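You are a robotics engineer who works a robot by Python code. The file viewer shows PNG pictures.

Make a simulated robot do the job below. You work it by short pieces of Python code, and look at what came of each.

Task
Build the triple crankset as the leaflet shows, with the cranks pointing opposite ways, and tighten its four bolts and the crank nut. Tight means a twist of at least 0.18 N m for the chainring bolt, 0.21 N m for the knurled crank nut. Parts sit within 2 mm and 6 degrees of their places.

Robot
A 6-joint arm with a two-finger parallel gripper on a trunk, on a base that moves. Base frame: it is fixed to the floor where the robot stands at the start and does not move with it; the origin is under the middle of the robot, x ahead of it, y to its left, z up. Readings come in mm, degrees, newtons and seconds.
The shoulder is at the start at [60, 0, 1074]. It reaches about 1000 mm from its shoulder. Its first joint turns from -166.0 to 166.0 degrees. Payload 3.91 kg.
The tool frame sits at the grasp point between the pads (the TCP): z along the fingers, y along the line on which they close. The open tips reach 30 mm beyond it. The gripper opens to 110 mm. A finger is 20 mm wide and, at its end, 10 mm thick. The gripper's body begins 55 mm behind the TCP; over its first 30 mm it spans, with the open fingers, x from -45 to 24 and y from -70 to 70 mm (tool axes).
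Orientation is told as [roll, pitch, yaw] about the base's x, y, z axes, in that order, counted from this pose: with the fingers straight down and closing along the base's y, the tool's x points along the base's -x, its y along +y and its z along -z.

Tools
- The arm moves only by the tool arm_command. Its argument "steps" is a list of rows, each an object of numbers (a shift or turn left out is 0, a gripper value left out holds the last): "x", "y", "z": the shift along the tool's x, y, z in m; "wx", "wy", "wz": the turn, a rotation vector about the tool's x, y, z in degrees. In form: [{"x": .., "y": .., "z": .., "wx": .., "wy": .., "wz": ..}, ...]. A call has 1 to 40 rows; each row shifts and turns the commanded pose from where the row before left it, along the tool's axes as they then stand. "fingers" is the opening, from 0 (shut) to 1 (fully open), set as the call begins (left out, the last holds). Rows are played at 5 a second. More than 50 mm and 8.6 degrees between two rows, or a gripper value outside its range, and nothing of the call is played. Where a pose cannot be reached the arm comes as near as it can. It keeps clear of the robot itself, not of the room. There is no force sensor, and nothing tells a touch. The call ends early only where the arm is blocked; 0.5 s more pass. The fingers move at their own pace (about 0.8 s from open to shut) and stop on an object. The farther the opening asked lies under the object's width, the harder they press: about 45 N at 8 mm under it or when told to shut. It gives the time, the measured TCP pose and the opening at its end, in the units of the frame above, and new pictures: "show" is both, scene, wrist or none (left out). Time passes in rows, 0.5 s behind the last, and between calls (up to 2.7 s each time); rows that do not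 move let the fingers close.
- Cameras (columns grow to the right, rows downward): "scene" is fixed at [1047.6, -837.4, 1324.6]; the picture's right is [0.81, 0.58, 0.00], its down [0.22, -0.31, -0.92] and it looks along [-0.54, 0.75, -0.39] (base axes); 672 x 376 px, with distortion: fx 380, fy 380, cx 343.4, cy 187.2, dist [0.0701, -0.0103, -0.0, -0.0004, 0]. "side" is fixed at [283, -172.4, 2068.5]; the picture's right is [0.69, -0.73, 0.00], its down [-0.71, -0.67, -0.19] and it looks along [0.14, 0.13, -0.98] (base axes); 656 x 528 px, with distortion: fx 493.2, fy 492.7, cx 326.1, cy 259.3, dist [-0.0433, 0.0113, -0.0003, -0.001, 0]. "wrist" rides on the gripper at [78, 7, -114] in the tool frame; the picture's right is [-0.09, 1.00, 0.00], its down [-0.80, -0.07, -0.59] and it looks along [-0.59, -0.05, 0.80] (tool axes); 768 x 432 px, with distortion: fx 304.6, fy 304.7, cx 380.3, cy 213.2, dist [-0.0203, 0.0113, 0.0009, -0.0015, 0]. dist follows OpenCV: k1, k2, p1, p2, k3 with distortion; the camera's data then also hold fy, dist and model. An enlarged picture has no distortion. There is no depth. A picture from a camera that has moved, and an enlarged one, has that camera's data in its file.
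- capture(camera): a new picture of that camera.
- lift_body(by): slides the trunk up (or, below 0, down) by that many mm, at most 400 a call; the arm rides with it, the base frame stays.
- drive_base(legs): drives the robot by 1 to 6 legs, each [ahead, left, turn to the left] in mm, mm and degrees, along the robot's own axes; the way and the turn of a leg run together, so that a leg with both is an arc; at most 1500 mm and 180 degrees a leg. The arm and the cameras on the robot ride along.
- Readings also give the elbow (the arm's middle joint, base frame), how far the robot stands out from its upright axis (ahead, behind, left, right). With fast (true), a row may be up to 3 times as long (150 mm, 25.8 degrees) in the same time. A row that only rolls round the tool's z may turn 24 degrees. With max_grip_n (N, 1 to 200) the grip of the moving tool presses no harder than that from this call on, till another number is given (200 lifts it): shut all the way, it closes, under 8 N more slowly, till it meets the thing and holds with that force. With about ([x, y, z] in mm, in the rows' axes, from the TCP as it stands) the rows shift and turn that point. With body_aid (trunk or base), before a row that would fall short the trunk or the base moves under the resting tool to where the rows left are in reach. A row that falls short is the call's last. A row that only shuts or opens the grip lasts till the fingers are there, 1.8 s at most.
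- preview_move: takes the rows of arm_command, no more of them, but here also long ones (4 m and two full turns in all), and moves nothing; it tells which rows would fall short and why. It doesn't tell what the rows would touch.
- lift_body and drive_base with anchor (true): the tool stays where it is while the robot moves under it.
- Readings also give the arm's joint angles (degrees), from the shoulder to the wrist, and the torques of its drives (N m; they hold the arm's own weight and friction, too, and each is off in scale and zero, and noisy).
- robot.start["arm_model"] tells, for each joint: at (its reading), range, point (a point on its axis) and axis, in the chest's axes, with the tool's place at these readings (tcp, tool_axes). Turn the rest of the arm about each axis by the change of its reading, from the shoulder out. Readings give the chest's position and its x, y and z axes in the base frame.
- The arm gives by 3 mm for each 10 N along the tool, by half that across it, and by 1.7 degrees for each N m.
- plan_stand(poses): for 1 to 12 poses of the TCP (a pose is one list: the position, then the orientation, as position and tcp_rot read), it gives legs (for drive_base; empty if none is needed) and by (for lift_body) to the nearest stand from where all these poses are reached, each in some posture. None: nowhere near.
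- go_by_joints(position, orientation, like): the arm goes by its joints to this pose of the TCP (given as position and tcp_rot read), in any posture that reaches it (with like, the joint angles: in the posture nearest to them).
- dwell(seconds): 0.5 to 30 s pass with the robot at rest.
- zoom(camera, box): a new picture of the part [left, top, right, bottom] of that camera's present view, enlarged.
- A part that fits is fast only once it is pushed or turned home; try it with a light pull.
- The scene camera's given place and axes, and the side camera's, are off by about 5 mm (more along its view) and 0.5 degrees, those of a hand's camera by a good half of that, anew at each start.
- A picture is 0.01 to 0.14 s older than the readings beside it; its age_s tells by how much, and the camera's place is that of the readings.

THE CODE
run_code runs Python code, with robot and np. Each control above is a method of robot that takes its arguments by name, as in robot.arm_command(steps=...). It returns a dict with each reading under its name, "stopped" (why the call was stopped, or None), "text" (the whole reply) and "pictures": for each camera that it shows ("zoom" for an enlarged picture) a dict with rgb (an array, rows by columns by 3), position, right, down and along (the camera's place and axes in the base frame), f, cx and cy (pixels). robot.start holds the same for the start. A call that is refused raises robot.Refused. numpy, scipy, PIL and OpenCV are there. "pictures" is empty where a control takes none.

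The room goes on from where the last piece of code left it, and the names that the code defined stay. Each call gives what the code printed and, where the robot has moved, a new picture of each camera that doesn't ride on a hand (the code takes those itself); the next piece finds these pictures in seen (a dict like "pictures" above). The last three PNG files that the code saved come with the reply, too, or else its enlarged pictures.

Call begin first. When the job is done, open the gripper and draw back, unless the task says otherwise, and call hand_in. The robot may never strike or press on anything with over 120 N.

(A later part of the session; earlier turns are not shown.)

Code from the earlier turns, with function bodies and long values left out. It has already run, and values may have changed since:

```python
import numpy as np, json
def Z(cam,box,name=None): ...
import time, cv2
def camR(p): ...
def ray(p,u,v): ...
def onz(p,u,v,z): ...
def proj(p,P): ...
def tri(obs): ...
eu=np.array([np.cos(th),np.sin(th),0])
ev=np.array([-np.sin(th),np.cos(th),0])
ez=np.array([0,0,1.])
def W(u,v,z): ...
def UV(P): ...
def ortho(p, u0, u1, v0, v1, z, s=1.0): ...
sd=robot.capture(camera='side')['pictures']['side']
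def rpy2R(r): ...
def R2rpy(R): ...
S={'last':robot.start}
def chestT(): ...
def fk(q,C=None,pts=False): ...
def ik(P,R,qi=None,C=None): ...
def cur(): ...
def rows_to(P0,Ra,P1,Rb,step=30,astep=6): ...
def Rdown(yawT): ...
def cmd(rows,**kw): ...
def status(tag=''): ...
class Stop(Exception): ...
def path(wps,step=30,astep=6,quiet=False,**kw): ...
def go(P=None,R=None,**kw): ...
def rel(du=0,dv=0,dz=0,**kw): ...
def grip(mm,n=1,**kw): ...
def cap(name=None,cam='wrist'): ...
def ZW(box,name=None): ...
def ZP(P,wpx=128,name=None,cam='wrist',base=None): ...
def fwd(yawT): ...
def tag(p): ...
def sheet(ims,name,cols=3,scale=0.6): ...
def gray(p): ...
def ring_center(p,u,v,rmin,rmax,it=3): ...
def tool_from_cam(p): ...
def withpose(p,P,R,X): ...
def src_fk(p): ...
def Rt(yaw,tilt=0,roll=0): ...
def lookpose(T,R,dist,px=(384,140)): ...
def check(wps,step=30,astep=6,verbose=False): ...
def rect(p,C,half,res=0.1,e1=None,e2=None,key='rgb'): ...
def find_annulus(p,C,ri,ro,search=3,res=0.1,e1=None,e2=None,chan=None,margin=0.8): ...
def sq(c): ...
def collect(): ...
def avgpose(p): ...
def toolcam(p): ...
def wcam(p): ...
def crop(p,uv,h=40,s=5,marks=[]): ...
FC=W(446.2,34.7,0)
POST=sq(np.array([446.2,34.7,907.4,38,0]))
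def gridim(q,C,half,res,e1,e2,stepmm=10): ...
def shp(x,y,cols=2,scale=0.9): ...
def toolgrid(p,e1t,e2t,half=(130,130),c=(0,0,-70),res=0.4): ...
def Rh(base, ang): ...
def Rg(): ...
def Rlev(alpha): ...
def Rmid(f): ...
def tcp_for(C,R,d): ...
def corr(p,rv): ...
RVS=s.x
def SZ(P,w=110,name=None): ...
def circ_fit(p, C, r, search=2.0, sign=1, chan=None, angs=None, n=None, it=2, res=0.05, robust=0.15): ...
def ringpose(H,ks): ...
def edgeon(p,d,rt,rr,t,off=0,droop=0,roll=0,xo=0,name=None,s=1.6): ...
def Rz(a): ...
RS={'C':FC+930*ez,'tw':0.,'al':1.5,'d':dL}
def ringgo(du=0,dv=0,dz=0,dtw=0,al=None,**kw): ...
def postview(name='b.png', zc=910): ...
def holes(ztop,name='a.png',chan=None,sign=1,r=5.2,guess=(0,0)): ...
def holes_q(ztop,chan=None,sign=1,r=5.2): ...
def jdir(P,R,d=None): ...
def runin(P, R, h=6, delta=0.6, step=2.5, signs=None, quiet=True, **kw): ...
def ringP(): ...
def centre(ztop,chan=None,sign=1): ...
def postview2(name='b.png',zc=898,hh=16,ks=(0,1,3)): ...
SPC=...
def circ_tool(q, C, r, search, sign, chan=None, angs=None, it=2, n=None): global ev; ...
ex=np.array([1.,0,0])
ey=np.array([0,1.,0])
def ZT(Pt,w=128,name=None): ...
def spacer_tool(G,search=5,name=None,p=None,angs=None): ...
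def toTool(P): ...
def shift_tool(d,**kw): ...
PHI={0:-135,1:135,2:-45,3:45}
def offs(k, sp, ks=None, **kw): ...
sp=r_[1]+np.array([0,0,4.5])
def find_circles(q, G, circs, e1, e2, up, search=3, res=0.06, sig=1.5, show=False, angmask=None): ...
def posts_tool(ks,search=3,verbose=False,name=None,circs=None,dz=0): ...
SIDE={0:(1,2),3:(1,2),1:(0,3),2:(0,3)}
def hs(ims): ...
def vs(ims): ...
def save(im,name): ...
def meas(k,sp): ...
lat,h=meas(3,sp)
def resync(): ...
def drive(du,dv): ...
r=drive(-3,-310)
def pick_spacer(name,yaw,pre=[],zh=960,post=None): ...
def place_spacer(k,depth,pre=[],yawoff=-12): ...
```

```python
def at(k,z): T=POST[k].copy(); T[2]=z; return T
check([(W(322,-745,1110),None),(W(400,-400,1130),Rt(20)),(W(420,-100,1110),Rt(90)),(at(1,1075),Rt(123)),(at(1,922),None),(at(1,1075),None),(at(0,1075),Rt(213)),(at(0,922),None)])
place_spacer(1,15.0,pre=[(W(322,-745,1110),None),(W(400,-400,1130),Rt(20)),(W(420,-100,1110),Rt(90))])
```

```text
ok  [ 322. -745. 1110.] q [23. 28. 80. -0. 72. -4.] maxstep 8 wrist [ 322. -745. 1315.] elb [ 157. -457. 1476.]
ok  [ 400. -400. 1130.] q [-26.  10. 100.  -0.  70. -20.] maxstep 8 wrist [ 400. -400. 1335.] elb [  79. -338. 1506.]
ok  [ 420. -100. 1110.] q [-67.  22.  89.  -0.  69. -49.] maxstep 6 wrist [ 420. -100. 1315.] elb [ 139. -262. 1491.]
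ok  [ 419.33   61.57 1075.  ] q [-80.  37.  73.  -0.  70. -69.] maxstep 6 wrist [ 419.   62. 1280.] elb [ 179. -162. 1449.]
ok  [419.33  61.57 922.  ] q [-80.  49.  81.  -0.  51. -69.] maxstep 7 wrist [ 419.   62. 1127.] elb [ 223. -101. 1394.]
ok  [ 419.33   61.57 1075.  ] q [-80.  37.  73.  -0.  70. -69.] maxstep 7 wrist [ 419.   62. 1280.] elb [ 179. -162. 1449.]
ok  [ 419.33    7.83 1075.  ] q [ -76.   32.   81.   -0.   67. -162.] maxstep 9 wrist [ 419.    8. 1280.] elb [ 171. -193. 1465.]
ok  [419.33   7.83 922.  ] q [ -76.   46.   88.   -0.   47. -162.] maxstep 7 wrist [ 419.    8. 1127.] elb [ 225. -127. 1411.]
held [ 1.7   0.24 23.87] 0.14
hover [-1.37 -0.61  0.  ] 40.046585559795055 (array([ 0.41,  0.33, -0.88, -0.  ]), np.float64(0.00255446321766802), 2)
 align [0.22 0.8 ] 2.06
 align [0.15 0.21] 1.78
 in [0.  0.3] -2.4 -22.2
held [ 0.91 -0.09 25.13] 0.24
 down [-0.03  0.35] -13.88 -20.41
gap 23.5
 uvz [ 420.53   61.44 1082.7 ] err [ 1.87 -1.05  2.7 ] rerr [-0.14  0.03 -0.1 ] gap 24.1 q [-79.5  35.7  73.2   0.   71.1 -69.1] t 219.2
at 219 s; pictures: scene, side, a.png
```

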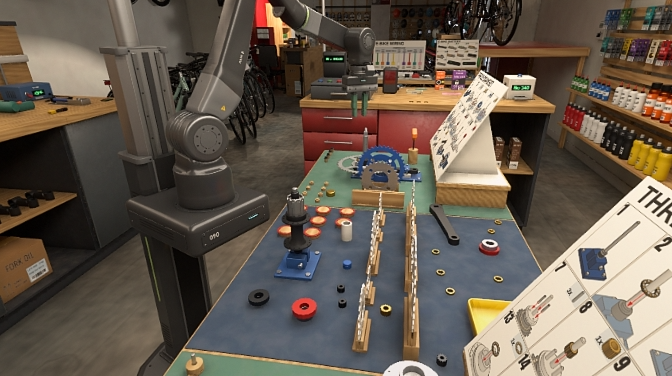

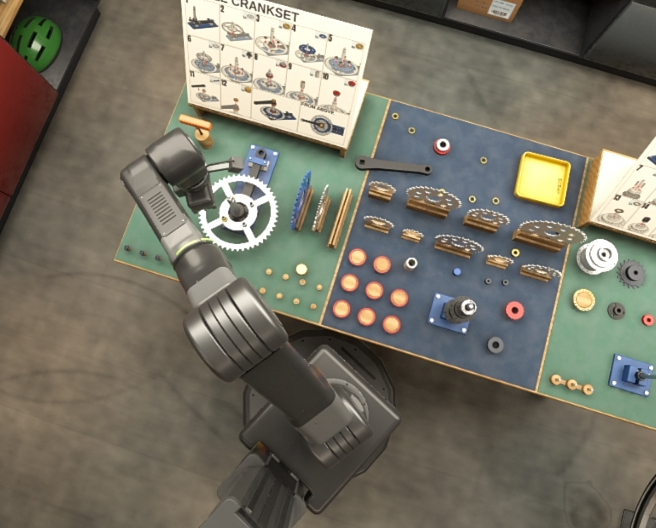

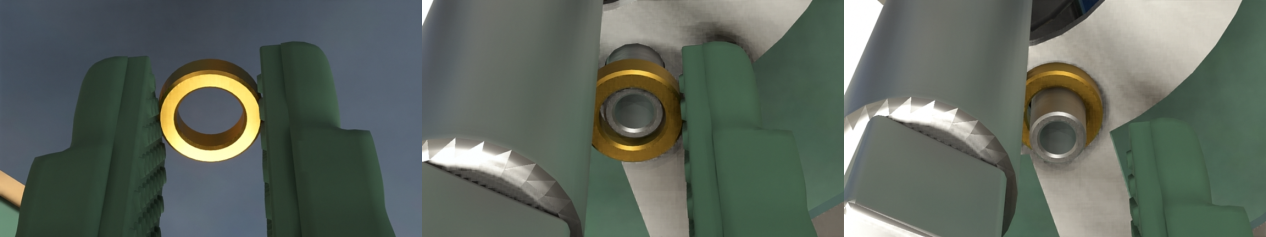

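```python
SPCC=[(5.85,0,1),(8.0,0,1),(5.35,-0.5,0.7),(8.5,-0.5,0.5)]
def held_check(sp):
    G=sp-np.array([0,0,4.5]); p=ZT(G); C,sc,cf=find_circles(toolcam(p),G,SPCC,ex,ey,np.array([0,0,-1.]),search=2); return C-G,cf,p['rgb']
def place_spacer(k,depth,pre=[],yawoff=-12):
    sp=S['sp']; R=Rt(PHI[k]+yawoff)
    path(pre+[(at(k,1075),R)],astep=8,quiet=True)
    rel(dz=-100,step=20,quiet=True)
    d,cf,a=held_check(sp); print('slip',d,round(cf,2)); assert np.linalg.norm(d)<0.4
    lat,h=offs(k,sp,ks=SIDE[k],search=5); print('hover',lat,h,S['fit']); assert S['fit'][2]==2 and S['fit'][1]<0.3
    go(S['P']+S['R']@lat-(h-3)*ez,step=12,quiet=True)
    for it in range(7):
        lat,h=meas(k,sp); print(' align',lat[:2],round(h,2)); assert S['fit'][2]==2
        if np.linalg.norm(lat)<0.45 and h<2.2: break
        shift_tool(lat*0.7+np.array([0,0,(h-1.3)*0.8]),quiet=True)
    shift_tool([lat[0]*0.5,lat[1]*0.5,h+2.5],step=1.3,quiet=True)
    for it in range(5):
        lat,h=meas(k,sp); print(' in',lat[:2],round(h,2),S['last']['joint torques'][1])
        if h<-1.4: break
        shift_tool(lat*0.8+np.array([0,0,0.3]),quiet=True)
    d,cf,a=held_check(sp); print('slip',d,round(cf,2))
    if not(h<-1.4 and np.linalg.norm(lat)<0.7 and np.linalg.norm(d)<0.5): save(a,'a.png'); raise Stop('not on the post')
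    rel(dz=-(depth-0.6+h),step=2.5,quiet=True); lat,h=meas(k,sp); print(' down',lat[:2],round(h,2),S['last']['joint torques'][1])
    grip(24); rel(dz=30,step=10,quiet=True); b=ZT([0,0,55],128)['rgb']; rel(dz=1080-S['P'][2],step=25)
    sheet([S['held'],a,b],'a.png',3,0.55)
pre=[(W(480,-150,1100),Rt(50)),(W(690,-290,1090),Rt(0)),(W(780,-275,1030),None)]
check(pre+[(W(833,-267,960),None),(W(833,-267,880),None)])
SPC['A']=(833,-267); SPC['B']=(807,-320)
print(robot.preview_move(steps=rows_to(S['P'],S['R'],W(833,-267,960),Rt(0),step=2000,astep=170)+[dict(z=0.04),dict(z=0.04)])['text'])
```

```text
ok  [ 480. -150. 1100.] q [-57.  26.  85.   0.  69. -19.] maxstep 7 wrist [ 480. -150. 1305.] elb [ 174. -259. 1481.]
ok  [ 690. -290. 1090.] q [-35.  48.  50.   0.  82.  10.] maxstep 8 wrist [ 690. -290. 1295.] elb [ 335. -285. 1396.]
ok  [ 780. -275. 1030.] q [-35.  65.  26.   0.  88.  10.] maxstep 13 wrist [ 780. -275. 1235.] elb [ 416. -271. 1297.]
ok  [ 833. -267.  960.] q [-35.  82.   2.   0.  95.  10.] maxstep 15 wrist [ 833. -267. 1165.] elb [ 464. -264. 1181.]
ok  [ 833. -267.  880.] q [-35.  86.   7.   0.  87.  10.] maxstep 5 wrist [ 833. -267. 1085.] elb [ 470. -263. 1154.]
every row is in reach
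at 219 s; pictures: scene, side
```

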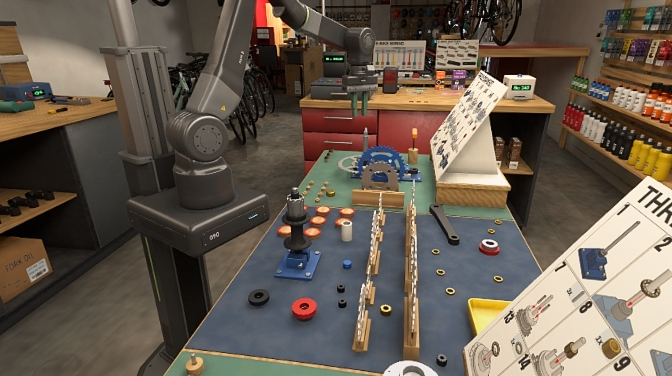

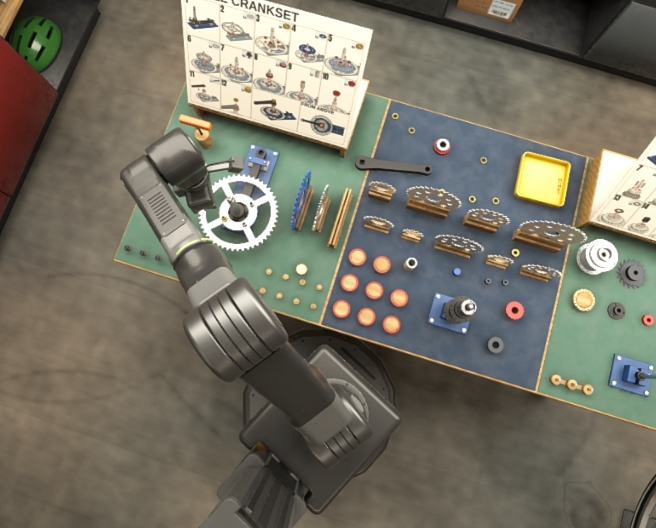

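```python
pre=[(W(480,-150,1100),Rt(50)),(W(600,-290,1090),Rt(10)),(W(690,-290,1090),Rt(0)),(W(780,-280,1020),None),(W(815,-270,950),None)]
pick_spacer('A',0,pre=pre,zh=925); save(S['held'],'a.png'); status()
```

```text
gap 33.8
far [ 3.71 -0.46 69.9 ] (0.86, np.float64(7.954), np.float64(5.839))
mid [ 0.31 -0.29 46.13] (0.86, np.float64(7.918), np.float64(5.815))
near [-0.35  0.59 29.71] 0.83
near [-0.75  0.2  25.11] 0.85
near [-0.32 -0.04 25.83] 0.84
gap 16.0
held [-0.58  0.13 25.82] (0.3, np.float64(7.956), np.float64(5.862)) 16.0
 uvz [ 831.52 -267.06  901.6 ] err [1.86 0.04 1.33] rerr [ 0.2  0.2 -0.1] gap 16.0 q [-35.3  83.1   9.5   0.2  87.4   9.7] t 233.5
at 233 s; pictures: scene, side, a.png
```

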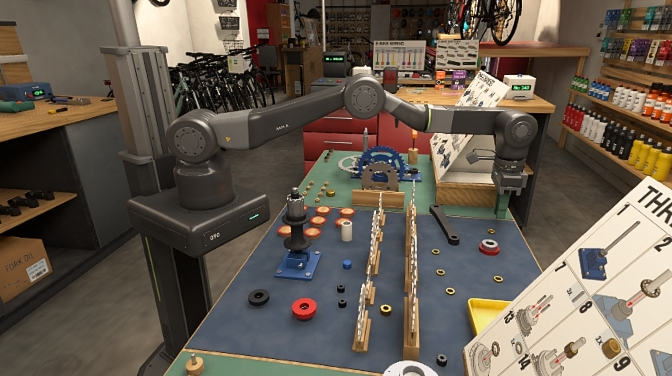

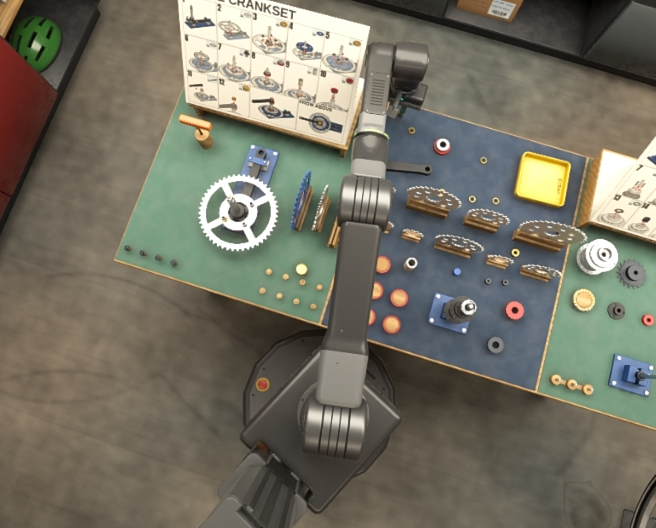

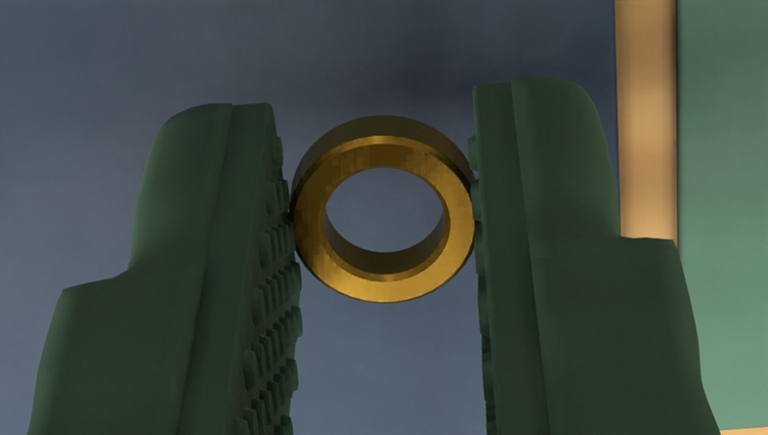

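```python
def refine_sp(z):
    sp=S['sp'].copy(); sp[2]=z+4.5; d,cf,a=held_check(sp); S['sp']=sp+d; print('sp',S['sp'],cf)
refine_sp(25.8)
back=[(W(815,-275,950),None),(W(780,-285,1020),None),(W(690,-295,1090),None),(W(590,-280,1090),None)]
place_spacer(2,15.0,pre=back+[(W(480,-100,1090),Rt(-40))])
```

```text
sp [-0.57  0.13 30.3 ] 2.8384406566619873
slip [-0.01  0.    0.  ] 2.91
hover [ 1.58 -1.78 -0.  ] 37.930784240893374 (array([ 0.39, -0.04, -1.02, -0.  ]), np.float64(0.002386117578566882), 2)
 align [0.73 1.86] 2.96
 align [-0.01 -0.33] 2.43
 align [-0.59 -0.24] 1.77
 align [-0.8   1.09] 0.95
 align [-0.14  0.52] 1.43
 align [ 0.62 -0.13] 1.97
 align [ 0.31 -1.2 ] 1.25
 in [-0.19  0.35] -2.73 -22.5
slip [-0.01  0.    0.  ] 1.97
 down [-0.32  0.44] -13.39 -21.42
gap 24.1
 uvz [ 469.26    9.39 1080.9 ] err [-1.74  0.72  0.9 ] rerr [-0.08 -0.05  0.2 ] gap 24.1 q [-71.7  35.9  73.1   0.   70.9 102.8] t 251.5
at 251 s; pictures: scene, side, a.png
```

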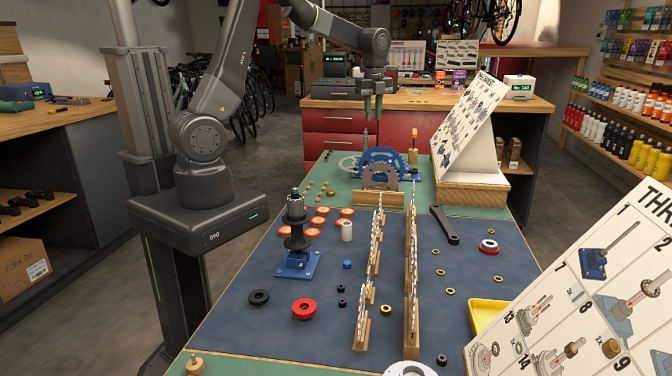

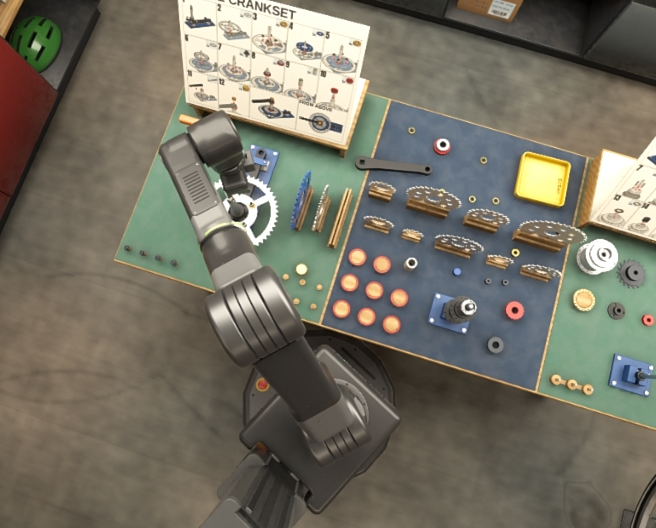

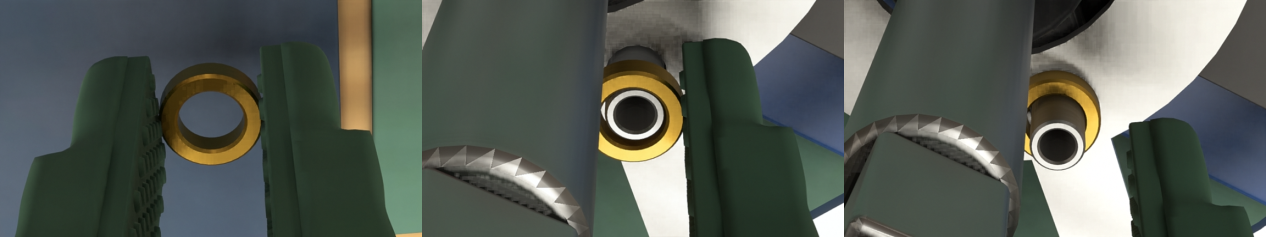

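```python
sn=robot.capture(camera='side')['pictures']['side']
a=robot.start['pictures']['side']['rgb'][0:170,170:400]; b=sn['rgb'][0:170,170:400]
save(cv2.resize(np.hstack([a,b]),None,fx=3,fy=3,interpolation=cv2.INTER_CUBIC),'a.png')
for box in [(300,105,345,140),(340,10,378,50),(180,0,220,40),(335,135,355,160),(352,75,372,100)]:
    t=robot.start['pictures']['side']['rgb'][box[1]:box[3],box[0]:box[2]]; m=8; y0=max(box[1]-m,0)
    sc=cv2.matchTemplate(sn['rgb'][y0:box[3]+m,box[0]-m:box[2]+m],t,cv2.TM_CCOEFF_NORMED); j,i=np.unravel_index(sc.argmax(),sc.shape); print(box,i-m,j+y0-box[1],sc.max().round(2))
Z('scene',[420,60,560,215],'b.png');
print([UV(onz(corr(sd,RVS),372,29,z)) for z in (1100,1150,1200)])
print(tri([(corr(sd,RVS),372,29),(robot.start['pictures']['scene'],507,87)]),UV(tri([(corr(sd,RVS),372,29),(robot.start['pictures']['scene'],507,87)])[0]))
```

```text
(300, 105, 345, 140) -2 -2 0.94
(340, 10, 378, 50) -3 -3 0.99
(180, 0, 220, 40) -3 0 0.92
(335, 135, 355, 160) 0 1 0.95
(352, 75, 372, 100) -2 -2 0.87
[array([ 887.81, -162.92, 1100.  ]), array([ 851.15, -168.95, 1150.  ]), array([ 814.5 , -174.97, 1200.  ])]
(array([ 809.71,  205.38, 1187.18]), [5.44, 5.44]) [ 817.2  -173.21 1187.18]
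at 251 s; pictures: a.png, b.png
```

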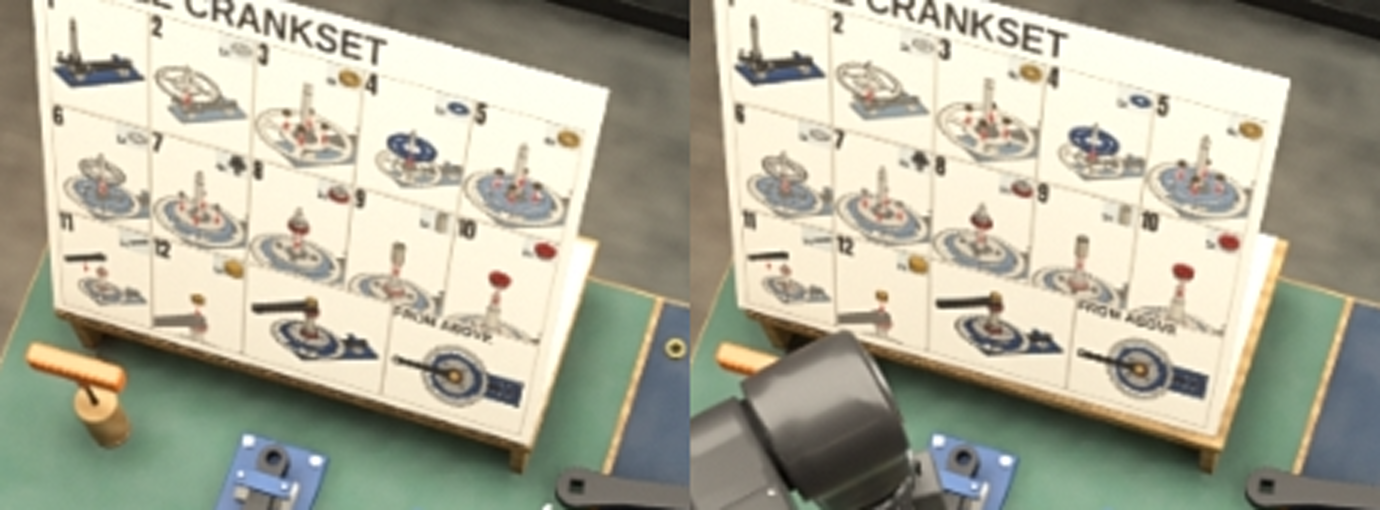

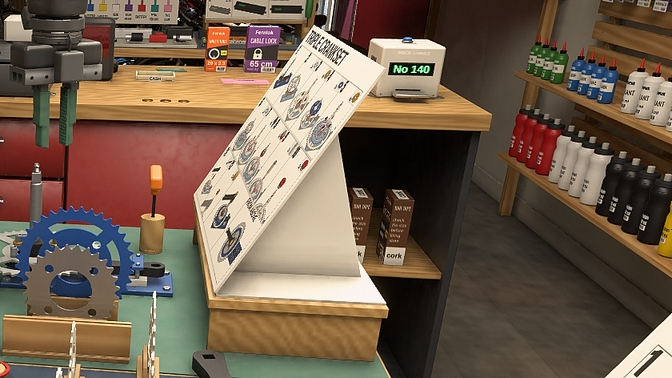

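```python
def pick_spacer(name,yaw,pre=[],zh=960):
    u,v=SPC[name]; R=Rt(yaw); grip(34,max_grip_n=25)
    path(pre+[(W(u,v,zh),R)],astep=8,quiet=True)
    r_=spacer_tool(toTool(W(u,v,854.8)),search=12); print('far',r_[1],r_[2:5]); assert r_[2]>0.6
    C=r_[0]
    shift_tool([C[0],C[1],C[2]-45],step=15,quiet=True)
    r_=spacer_tool(np.array([0,0,45.]),search=6); print('mid',r_[1],r_[2:5]); assert r_[2]>0.6
    C=r_[1]; shift_tool([C[0],C[1],C[2]-28.5],step=8,quiet=True); zt=28.5
    for i in range(6):
        r_=spacer_tool(np.array([0,0,zt]),search=4); C=r_[1]; print('near',C,r_[2]); assert r_[2]>0.6
        if abs(C[0])<1.2 and abs(C[1])<1.5 and 25.1<C[2]<26.15: break
        shift_tool([C[0]*0.8,C[1]*0.8,(C[2]-25.6)*0.9 if C[2]>25.1 else -1.0],step=3,quiet=True); zt=25.7
    grip(0,n=5)
    rel(dz=20,step=8,quiet=True); r_=spacer_tool(np.array([0,0,25.7]),search=3); print('held',r_[1],r_[2:5],S['last']['finger_gap'])
    S['held']=r_[5]['rgb']; assert 14.5<S['last']['finger_gap']<17.5
    z=r_[1][2] if r_[2]>0.75 else C[2]
    S['sp']=np.array([0,0,z+4.5]); refine_sp(z)
pre=[(W(480,-150,1100),Rt(-20)),(W(590,-330,1090),Rt(0)),(W(690,-340,1090),Rt(0)),(W(770,-335,1020),None),(W(800,-325,960),None)]
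pick_spacer('B',0,pre=pre,zh=940); status()
back=[(W(800,-325,960),None),(W(770,-335,1020),None),(W(690,-340,1090),None),(W(590,-320,1090),None)]
place_spacer(0,15.0,pre=back+[(W(480,-180,1100),Rt(80)),(W(440,-80,1100),Rt(160))])
```

```text
gap 34.2
far [ 2.92  0.95 87.52] (0.94, np.float64(7.999), np.float64(5.863))
mid [ 1.83 -1.51 43.92] (0.85, np.float64(8.029), np.float64(5.895))
near [-0.5   0.25 27.33] 0.86
near [-0.23  0.12 26.58] 0.85
near [-0.3   0.12 26.65] 0.85
near [ 0.19 -0.15 25.28] 0.85
gap 15.8
held [ 0.42  0.13 24.69] (0.35, np.float64(8.014), np.float64(5.916)) 15.8
sp [ 0.07  0.12 29.78] 2.99713134765625
 uvz [ 804.84 -318.8   898.9 ] err [1.59 1.4  0.7 ] rerr [ 0.2  0.3 -0. ] gap 15.8 q [-31.7  76.1  25.2   0.3  78.7   5.9] t 265.1
slip [-0.01 -0.01  0.  ] 2.79
hover [-1.22 -1.64  0.  ] 39.12781234645868 (array([ 0.31, -0.33, -0.69,  0.  ]), np.float64(0.002375225539727429), 2)
 align [0.6  0.81] 3.76
 align [0.05 0.34] 1.63
 in [0.05 0.57] -2.25 -21.31
slip [ 0.02 -0.02  0.  ] 2.22
 down [0.14 0.58] -13.55 -20.76
gap 23.3
 uvz [ 420.42    8.9  1083.3 ] err [2.24 0.73 3.3 ] rerr [ 0.   0.  -0.2] gap 23.3 q [ -75.9   31.2   80.3    0.1   68.4 -162.7] t 283.6
at 284 s; pictures: scene, side, a.png
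```

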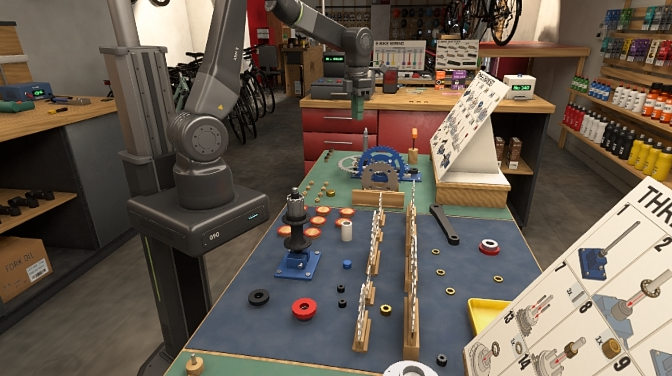

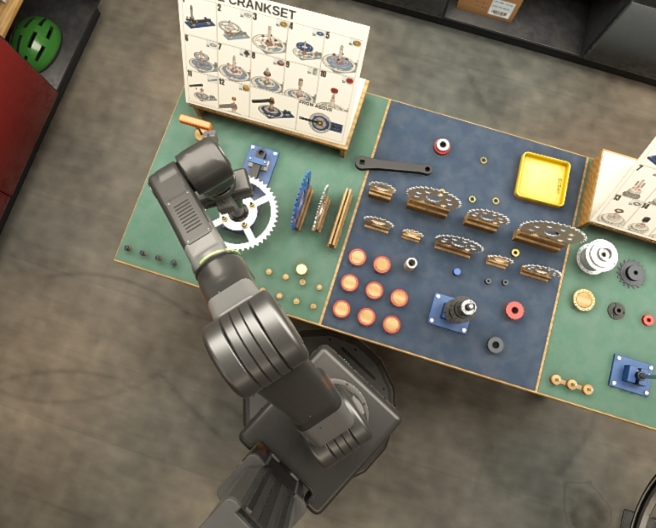

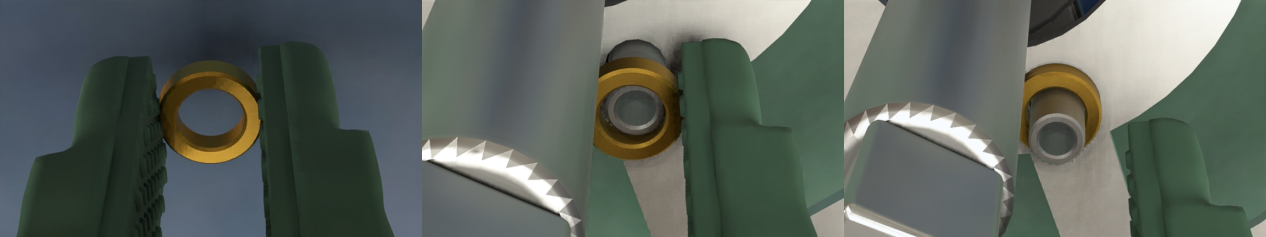

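```python
path([(W(430,-100,1130),Rt(110)),(W(420,-280,1170),Rt(0))],astep=8)
r=drive(0,325)
CB=W(510.7,-110,928.6); dB=88
def tru(P): # command that should land on P, from the present offset between reading and command
    b=cap(); return P-(avgpose(b)[0]-S['P'])
Pg=CB-dB*Rg()[:,2]
grip(26,max_grip_n=200)
go(Pg-70*Rg()[:,2],Rg(),astep=8)
go(tru(Pg-30*Rg()[:,2]))
p=tag(ZP(CB+60*ez,160,'a.png')); q=toolcam(p)
save(gridim(q,np.array([0,0,dB+30-75.]),(20,20),0.07,ey,-ex,2),'b.png')
```

```text
uvz [ 421.02 -280.95 1170.6 ] err [ 1.02 -0.95  0.6 ] rerr [ 0.3 -0.1 -0.1] gap 23.3 q [-43.5  10.1  92.7   0.3  76.9  17.8] t 289.5
None
base uv [-4.14 17.86  0.  ] 0.7
 uvz [ 419.88   44.94 1173.4 ] err [0.18 1.   1.25] rerr [ 0.02 -0.01  0.02] gap 23.3 q [-43.6  10.1  92.7   0.1  77.1  17.8] t 291.5
gap 25.8
 uvz [ 468.33 -111.86 1080.6 ] err [-1.48 -1.86 -0.62] rerr [ 0.29  0.2  -0.12] gap 25.8 q [-19.8  17.7 101.    2.5  46.5  -7.2] t 294.3
 uvz [ 482.71 -109.36 1043.9 ] err [ 0.6  -1.77 -0.33] rerr [ 0.19  0.2  -0.15] gap 25.8 q [-20.5  22.7 101.9   2.3  40.7  -6.5] t 295.3
at 295 s; pictures: scene, side, a.png, b.png
```

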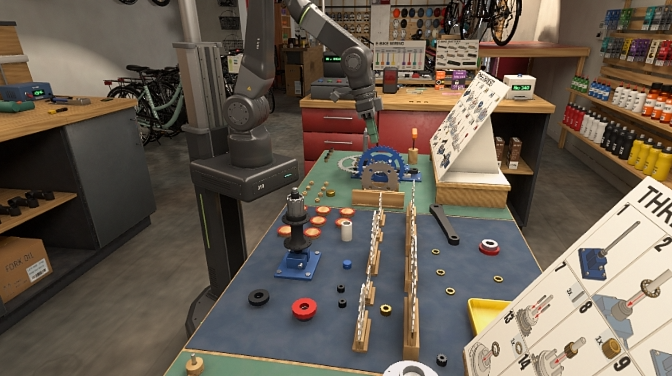

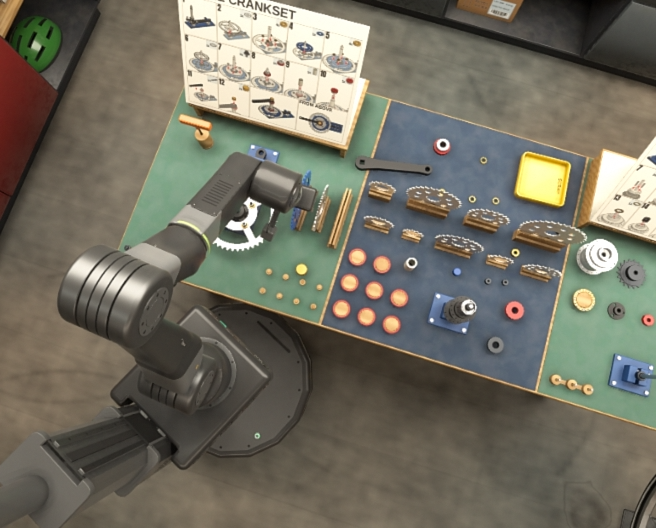

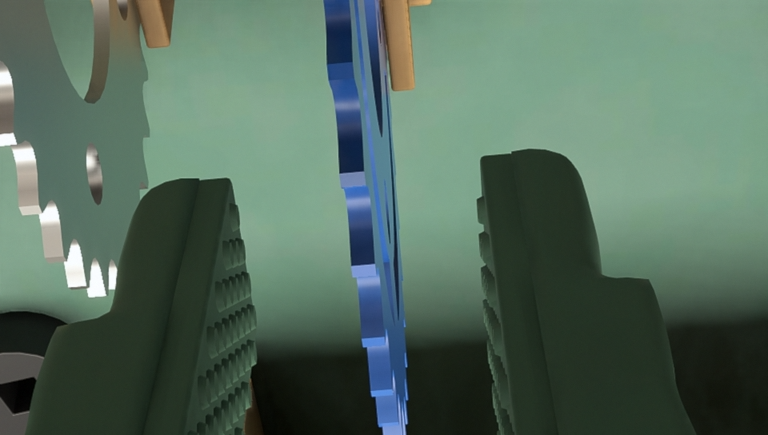

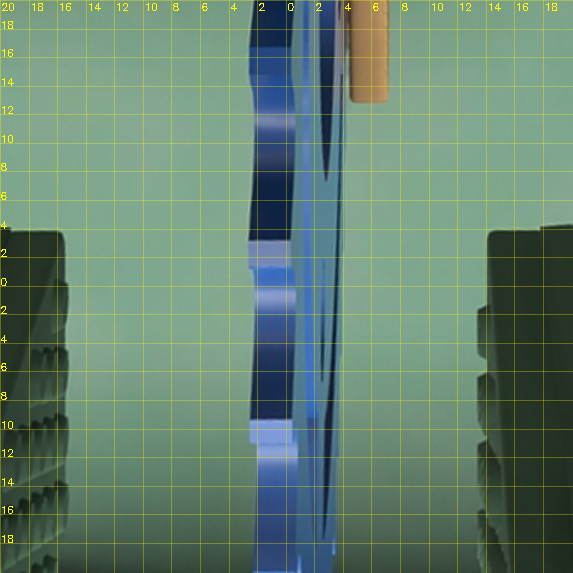

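```python
shift_tool([0,-1.1,30],step=12)
grip(0,n=4)
rel(dz=10,step=4); rel(dz=60,step=12)
ZP(S['P']+70*S['R'][:,2],150,'a.png',cam='scene')
path([(S['P']+125*ez,None),(W(420,150,1205),None)],step=20)
go(W(420,150,1160),Rmid(.5),step=10,astep=4)
RS.update(C=FC+1045*ez,tw=0.,al=2.8,d=dB); ringgo(step=10,astep=4)
ringgo(dz=-60,step=12)
SZ(FC+985*ez,110,'b.png');
```

```text
uvz [ 489.56 -110.61 1015.4 ] err [-0.31 -1.92  0.15] rerr [ 0.19  0.2  -0.15] gap 25.8 q [-20.5  26.5 102.4   2.5  36.3  -6.9] t 296.9
gap 2.4
 uvz [ 490.24 -111.28 1024.8 ] err [ 0.36 -2.59 -0.45] rerr [ 0.1   0.3  -0.27] gap 2.4 q [-20.5  25.5 102.    2.2  37.9  -6.6] t 299.2
 uvz [ 489.52 -110.03 1086.1 ] err [-0.36 -1.34  0.85] rerr [ 0.19  0.3  -0.25] gap 2.4 q [-20.6  19.7  97.6   1.9  48.   -6.1] t 300.6
 uvz [ 421.94  149.91 1204.1 ] err [ 1.94 -0.09 -0.9 ] rerr [ 0.19  0.3  -0.25] gap 2.4 q [-62.8   6.9  93.5  -9.4  67.9  39.9] t 305.8
 uvz [ 422.62  148.58 1159.1 ] err [ 2.62 -1.42 -0.9 ] rerr [ 0.01  0.09 -0.16] gap 2.4 q [-75.4  23.3  96.6 -39.1  87.5  55.2] t 308.6
 uvz [ 423.84  118.44 1048.  ] err [ 0.39 -1.16 -1.3 ] rerr [ 0.22 -0.04  0.  ] gap 2.4 q [-75.8  50.7 104.7 -56.4 101.   69.9] t 311.5
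 uvz [425.22 118.54 987.4 ] err [ 1.77 -1.06 -1.9 ] rerr [ 0.32 -0.02  0.  ] gap 2.4 q [-75.8  58.6 103.5 -55.4  97.2  75.5] t 312.9
at 313 s; pictures: scene, side, a.png, b.png
```

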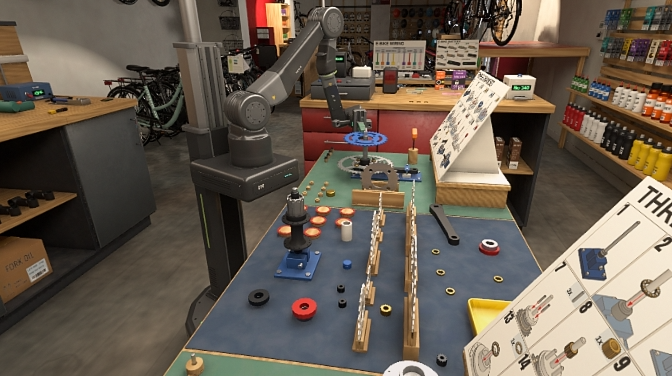

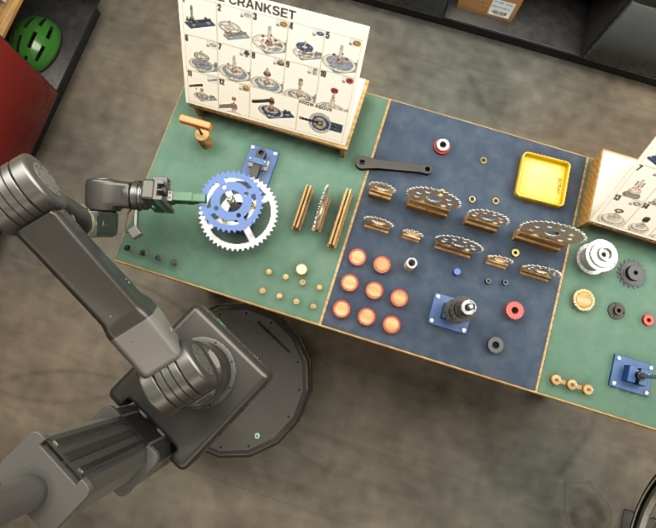

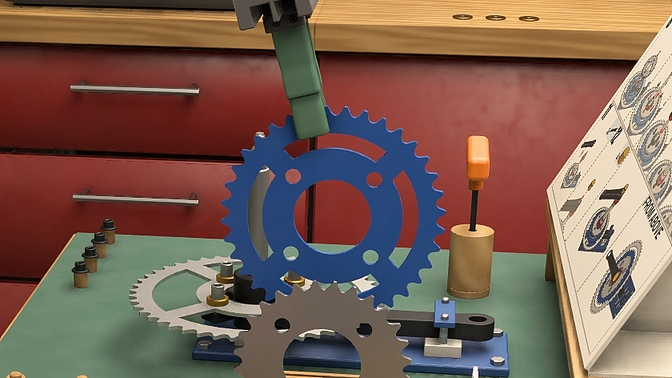

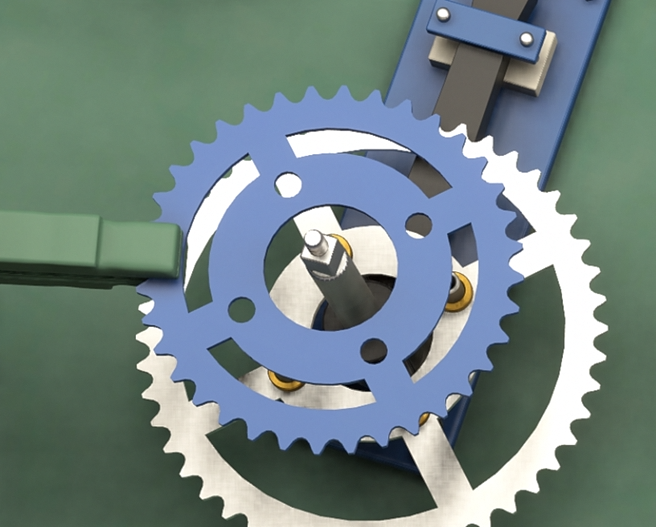

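```python
def ring_meas(name=None,search=2.0,guess=None,quiet=False):
    b=cap(); P,R=avgpose(b); n=-R[:,1]; C0=P+R[:,2]*RS['d']+n*1.5
    p=SZ(FC+912*ez,110)
    def onplane(Q): Q=np.array(Q,float); Q[2]=C0[2]-((Q-C0)[:2]@n[:2])/n[2]; return Q
    G=onplane(FC+W(*(guess if guess is not None else (0,0)),0))
    uv=proj(p,[onplane(G+37*d) for d in (eu,-eu,ev,-ev)]); col=np.median([p['rgb'][int(v),int(u)] for u,v in uv],0)
    ch=lambda im:-np.minimum(np.linalg.norm(im-col,axis=2),RS.get('sat',45))
    Cc,rr,e,_=circ_fit(p,G,26,search=search+1,chan=ch,n=n); H=[]
    for k in (0,1,2):
        C,r2,e2,_=circ_fit(p,onplane(Cc+POST[k]-FC),5.3,search=1.2,chan=ch,n=n); H.append(C)
        if not quiet: print(k,UV(C-POST[k]),round(r2,2),round(e2,3))
    o,tw,er=ringpose(H,[0,1,2]); oc=UV(Cc-FC)
    print('centre',oc[:2],'r',round(rr,2),'holes',o,'tw',round(tw,2),round(er,2),'under far/near',round(onplane(POST[0])[2]-3-907.4,2),round(onplane(POST[3])[2]-3-907.4,2),'tq',S['last']['joint torques'][1::2])
    if name:
        im=rect(p,FC+C0[2]*ez,42,0.12).copy(); save(im,name)
    return oc[:2],tw,onplane(POST[0])[2]-3-907.4
ringgo(dz=922-RS['C'][2],step=12)
o,tw,g=ring_meas('a.png',search=3)
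```

```text
uvz [424.91 119.03 923.3 ] err [ 1.46 -0.57 -3.  ] rerr [ 0.32 -0.02  0.  ] gap 2.4 q [-75.9  67.1 100.8 -54.9  93.9  80.3] t 314.6
0 [-0.26 -0.92 12.44] 5.56 0.047
1 [-0.52 -0.98 15.25] 5.53 0.048
2 [-0.47 -0.62 11.81] 5.46 0.053
centre [-0.47 -0.78] r 26.07 holes [-0.46 -0.8 ] tw 0.26 0.14 under far/near 9.49 11.64 tq [-22.96, -0.68, 1.04]
at 315 s; pictures: scene, side, a.png
```

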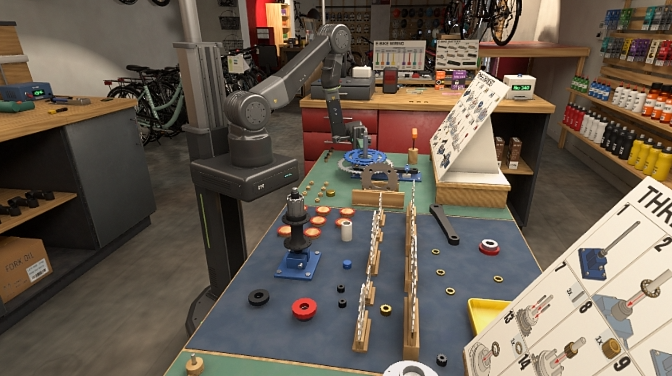

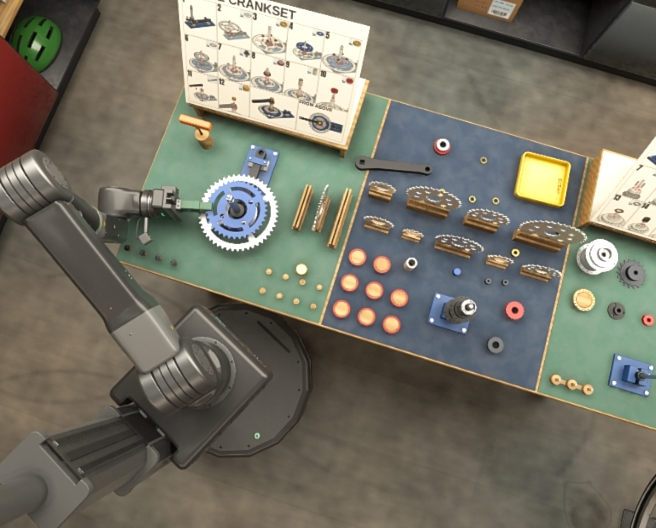

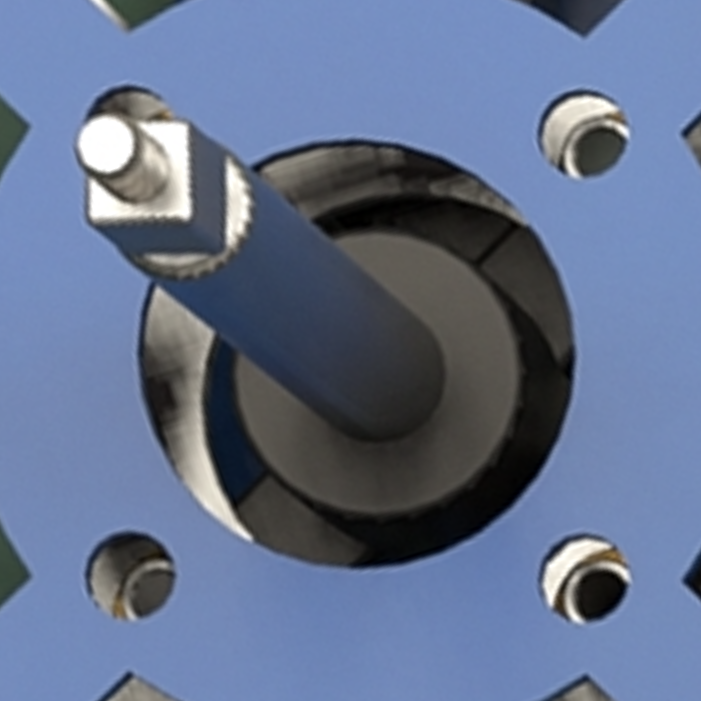

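```python
ringgo(0.4,0.7,-7.5,-0.2,step=3)
for it in range(4):
    o,tw,g=ring_meas(quiet=True)
    if np.linalg.norm(o)<0.4 and abs(tw)<0.4: break
    ringgo(-o[0]*0.6,-o[1]*0.6,0,-tw*0.5,quiet=True)
ring_meas('a.png'); postview()
```

```text
uvz [425.   118.76 918.  ] err [ 0.85 -1.62 -0.8 ] rerr [ 0.32 -0.02  0.2 ] gap 2.4 q [-75.8  68.  100.3 -55.   93.6  80.6] t 315.4
centre [ 0.49 -0.77] r 26.07 holes [ 0.5  -0.78] tw 0.26 0.15 under far/near 3.56 5.7 tq [-22.16, -1.17, 1.05]
centre [-0.09 -0.12] r 26.09 holes [-0.1  -0.19] tw -0.32 0.17 under far/near 3.14 5.31 tq [-23.12, -1.2, 1.21]
0 [-0.13 -0.04  6.14] 5.54 0.048
1 [ 0.11 -0.09  9.01] 5.55 0.05
2 [-0.42 -0.28  5.43] 5.53 0.056
centre [-0.09 -0.12] r 26.09 holes [-0.1  -0.18] tw -0.32 0.17 under far/near 3.14 5.31 tq [-23.12, -1.2, 1.21]
at 316 s; pictures: scene, side, a.png, b.png
```

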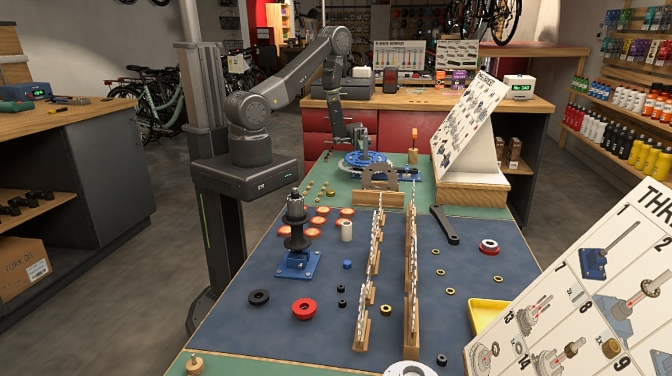

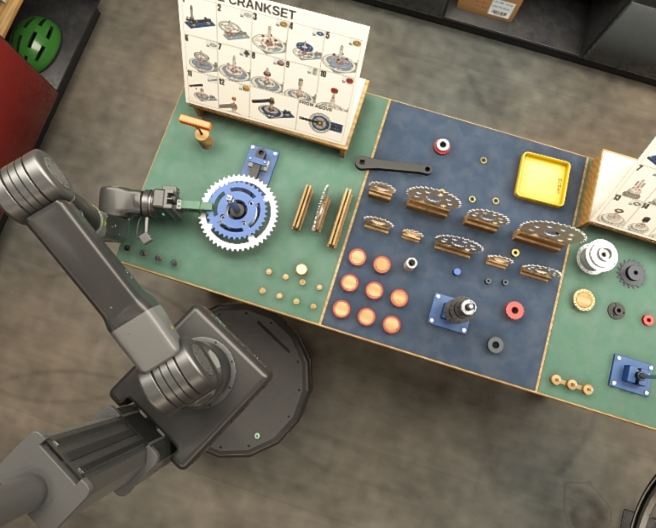

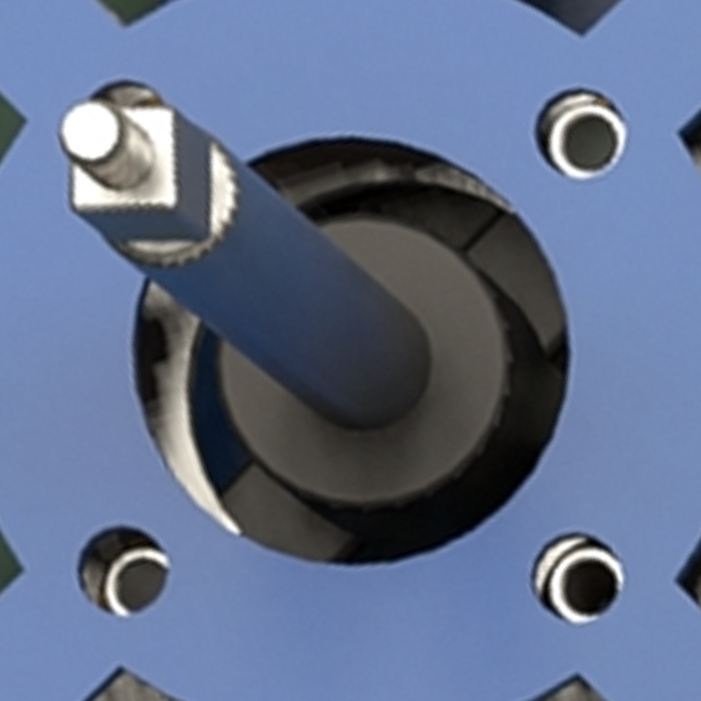

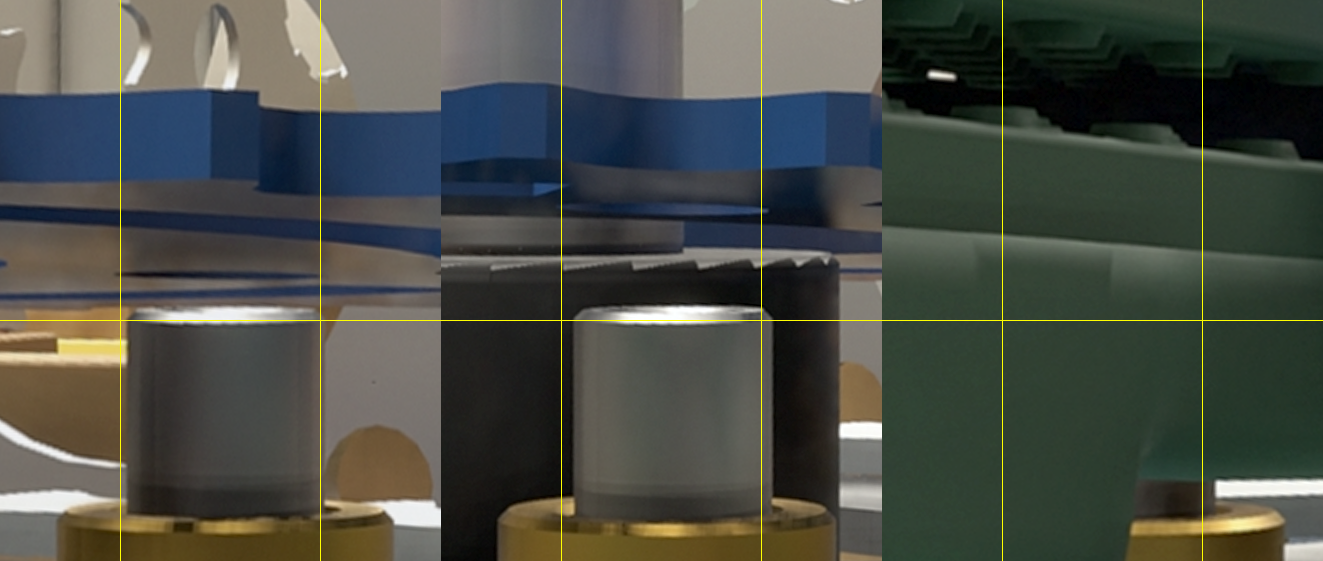

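```python
ringgo(-0.1,-0.1,-4.5,0.15,step=1.2)
ring_meas('a.png'); postview()
```

```text
uvz [426.43 118.95 913.4 ] err [ 2.71 -1.78 -0.9 ] rerr [ 0.41  0.   -0.22] gap 2.4 q [-75.8  68.7  99.7 -54.5  93.6  80.7] t 317.2
0 [-0.21 -0.01  1.12] 5.51 0.044
1 [-0.06 -0.11  3.97] 5.58 0.051
2 [-0.36 -0.14  0.46] 5.52 0.052
centre [-0.22 -0.07] r 26.1 holes [-0.19 -0.11] tw -0.16 0.1 under far/near -1.88 0.32 tq [-22.83, -1.29, 1.14]
at 317 s; pictures: scene, side, a.png, b.png
```

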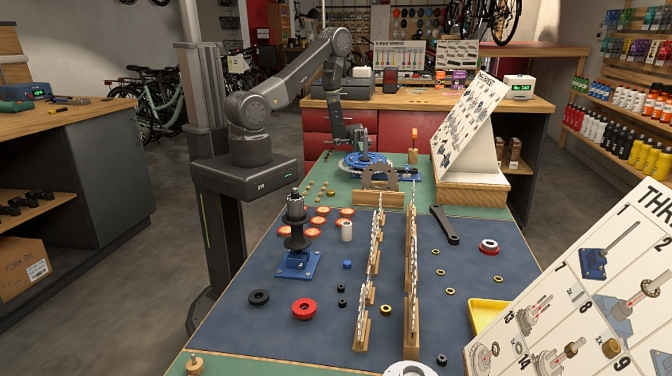

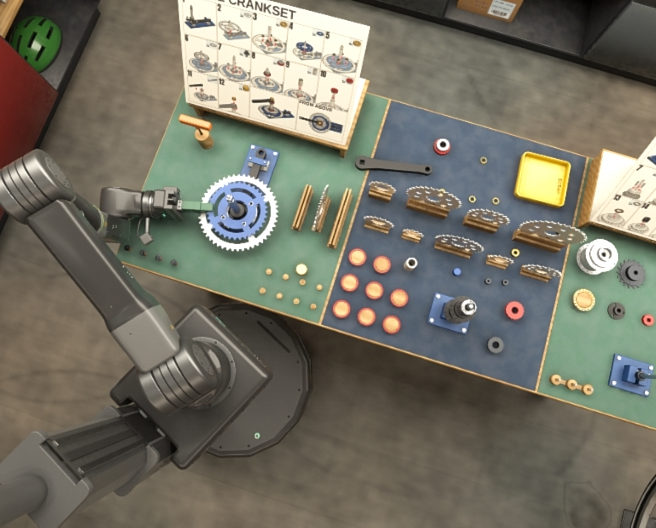

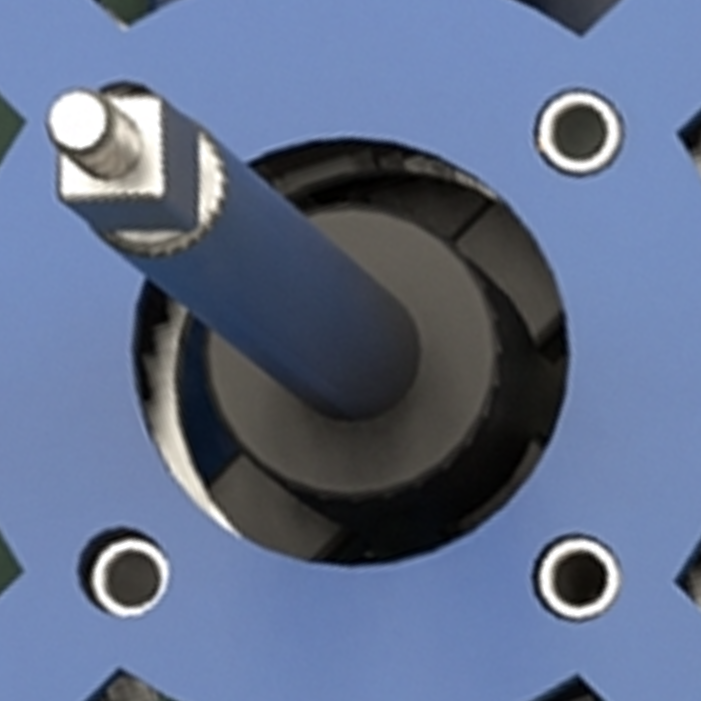

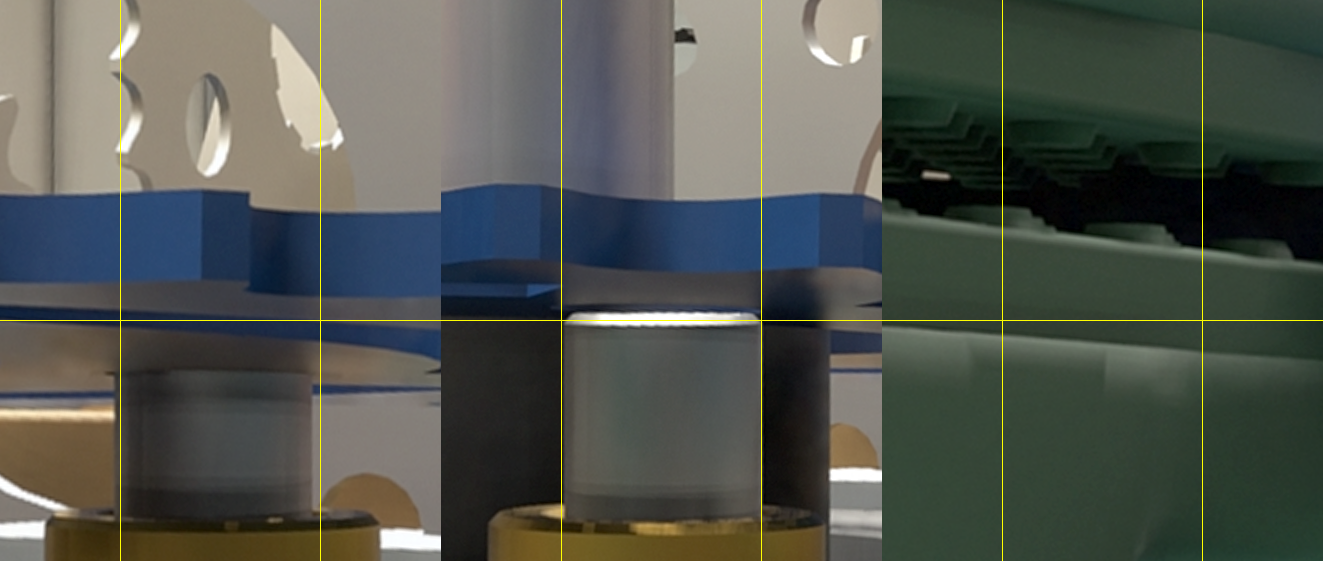

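```python
ringgo(dz=-1.0)
grip(6.0); ZW([270,40,558,202],'a.png')
shift_tool([0,0,-10],step=2.5); ZW([270,40,558,202],'b.png')
shift_tool([0,0,-16],step=2.5); ZW([270,40,558,202],'c.png');
```

```text
uvz [424.86 119.83 913.  ] err [ 1.14 -0.9  -0.3 ] rerr [ 0.22 -0.05 -0.02] gap 2.4 q [-75.8  68.8  99.8 -54.5  93.5  80.9] t 317.9
gap 6.6
 uvz [423.55 129.17 912.9 ] err [ 2.38 -1.22 -0.89] rerr [ 0.19  0.05 -0.12] gap 6.6 q [-77.   68.9  98.8 -53.4  94.3  80.2] t 319.9
 uvz [418.89 144.84 912.5 ] err [ 1.81 -1.   -2.07] rerr [ 0.19  0.05 -0.02] gap 6.4 q [-78.7  69.1  97.2 -51.9  95.4  79.3] t 321.5
at 322 s; pictures: scene, side, a.png, b.png, c.png
```

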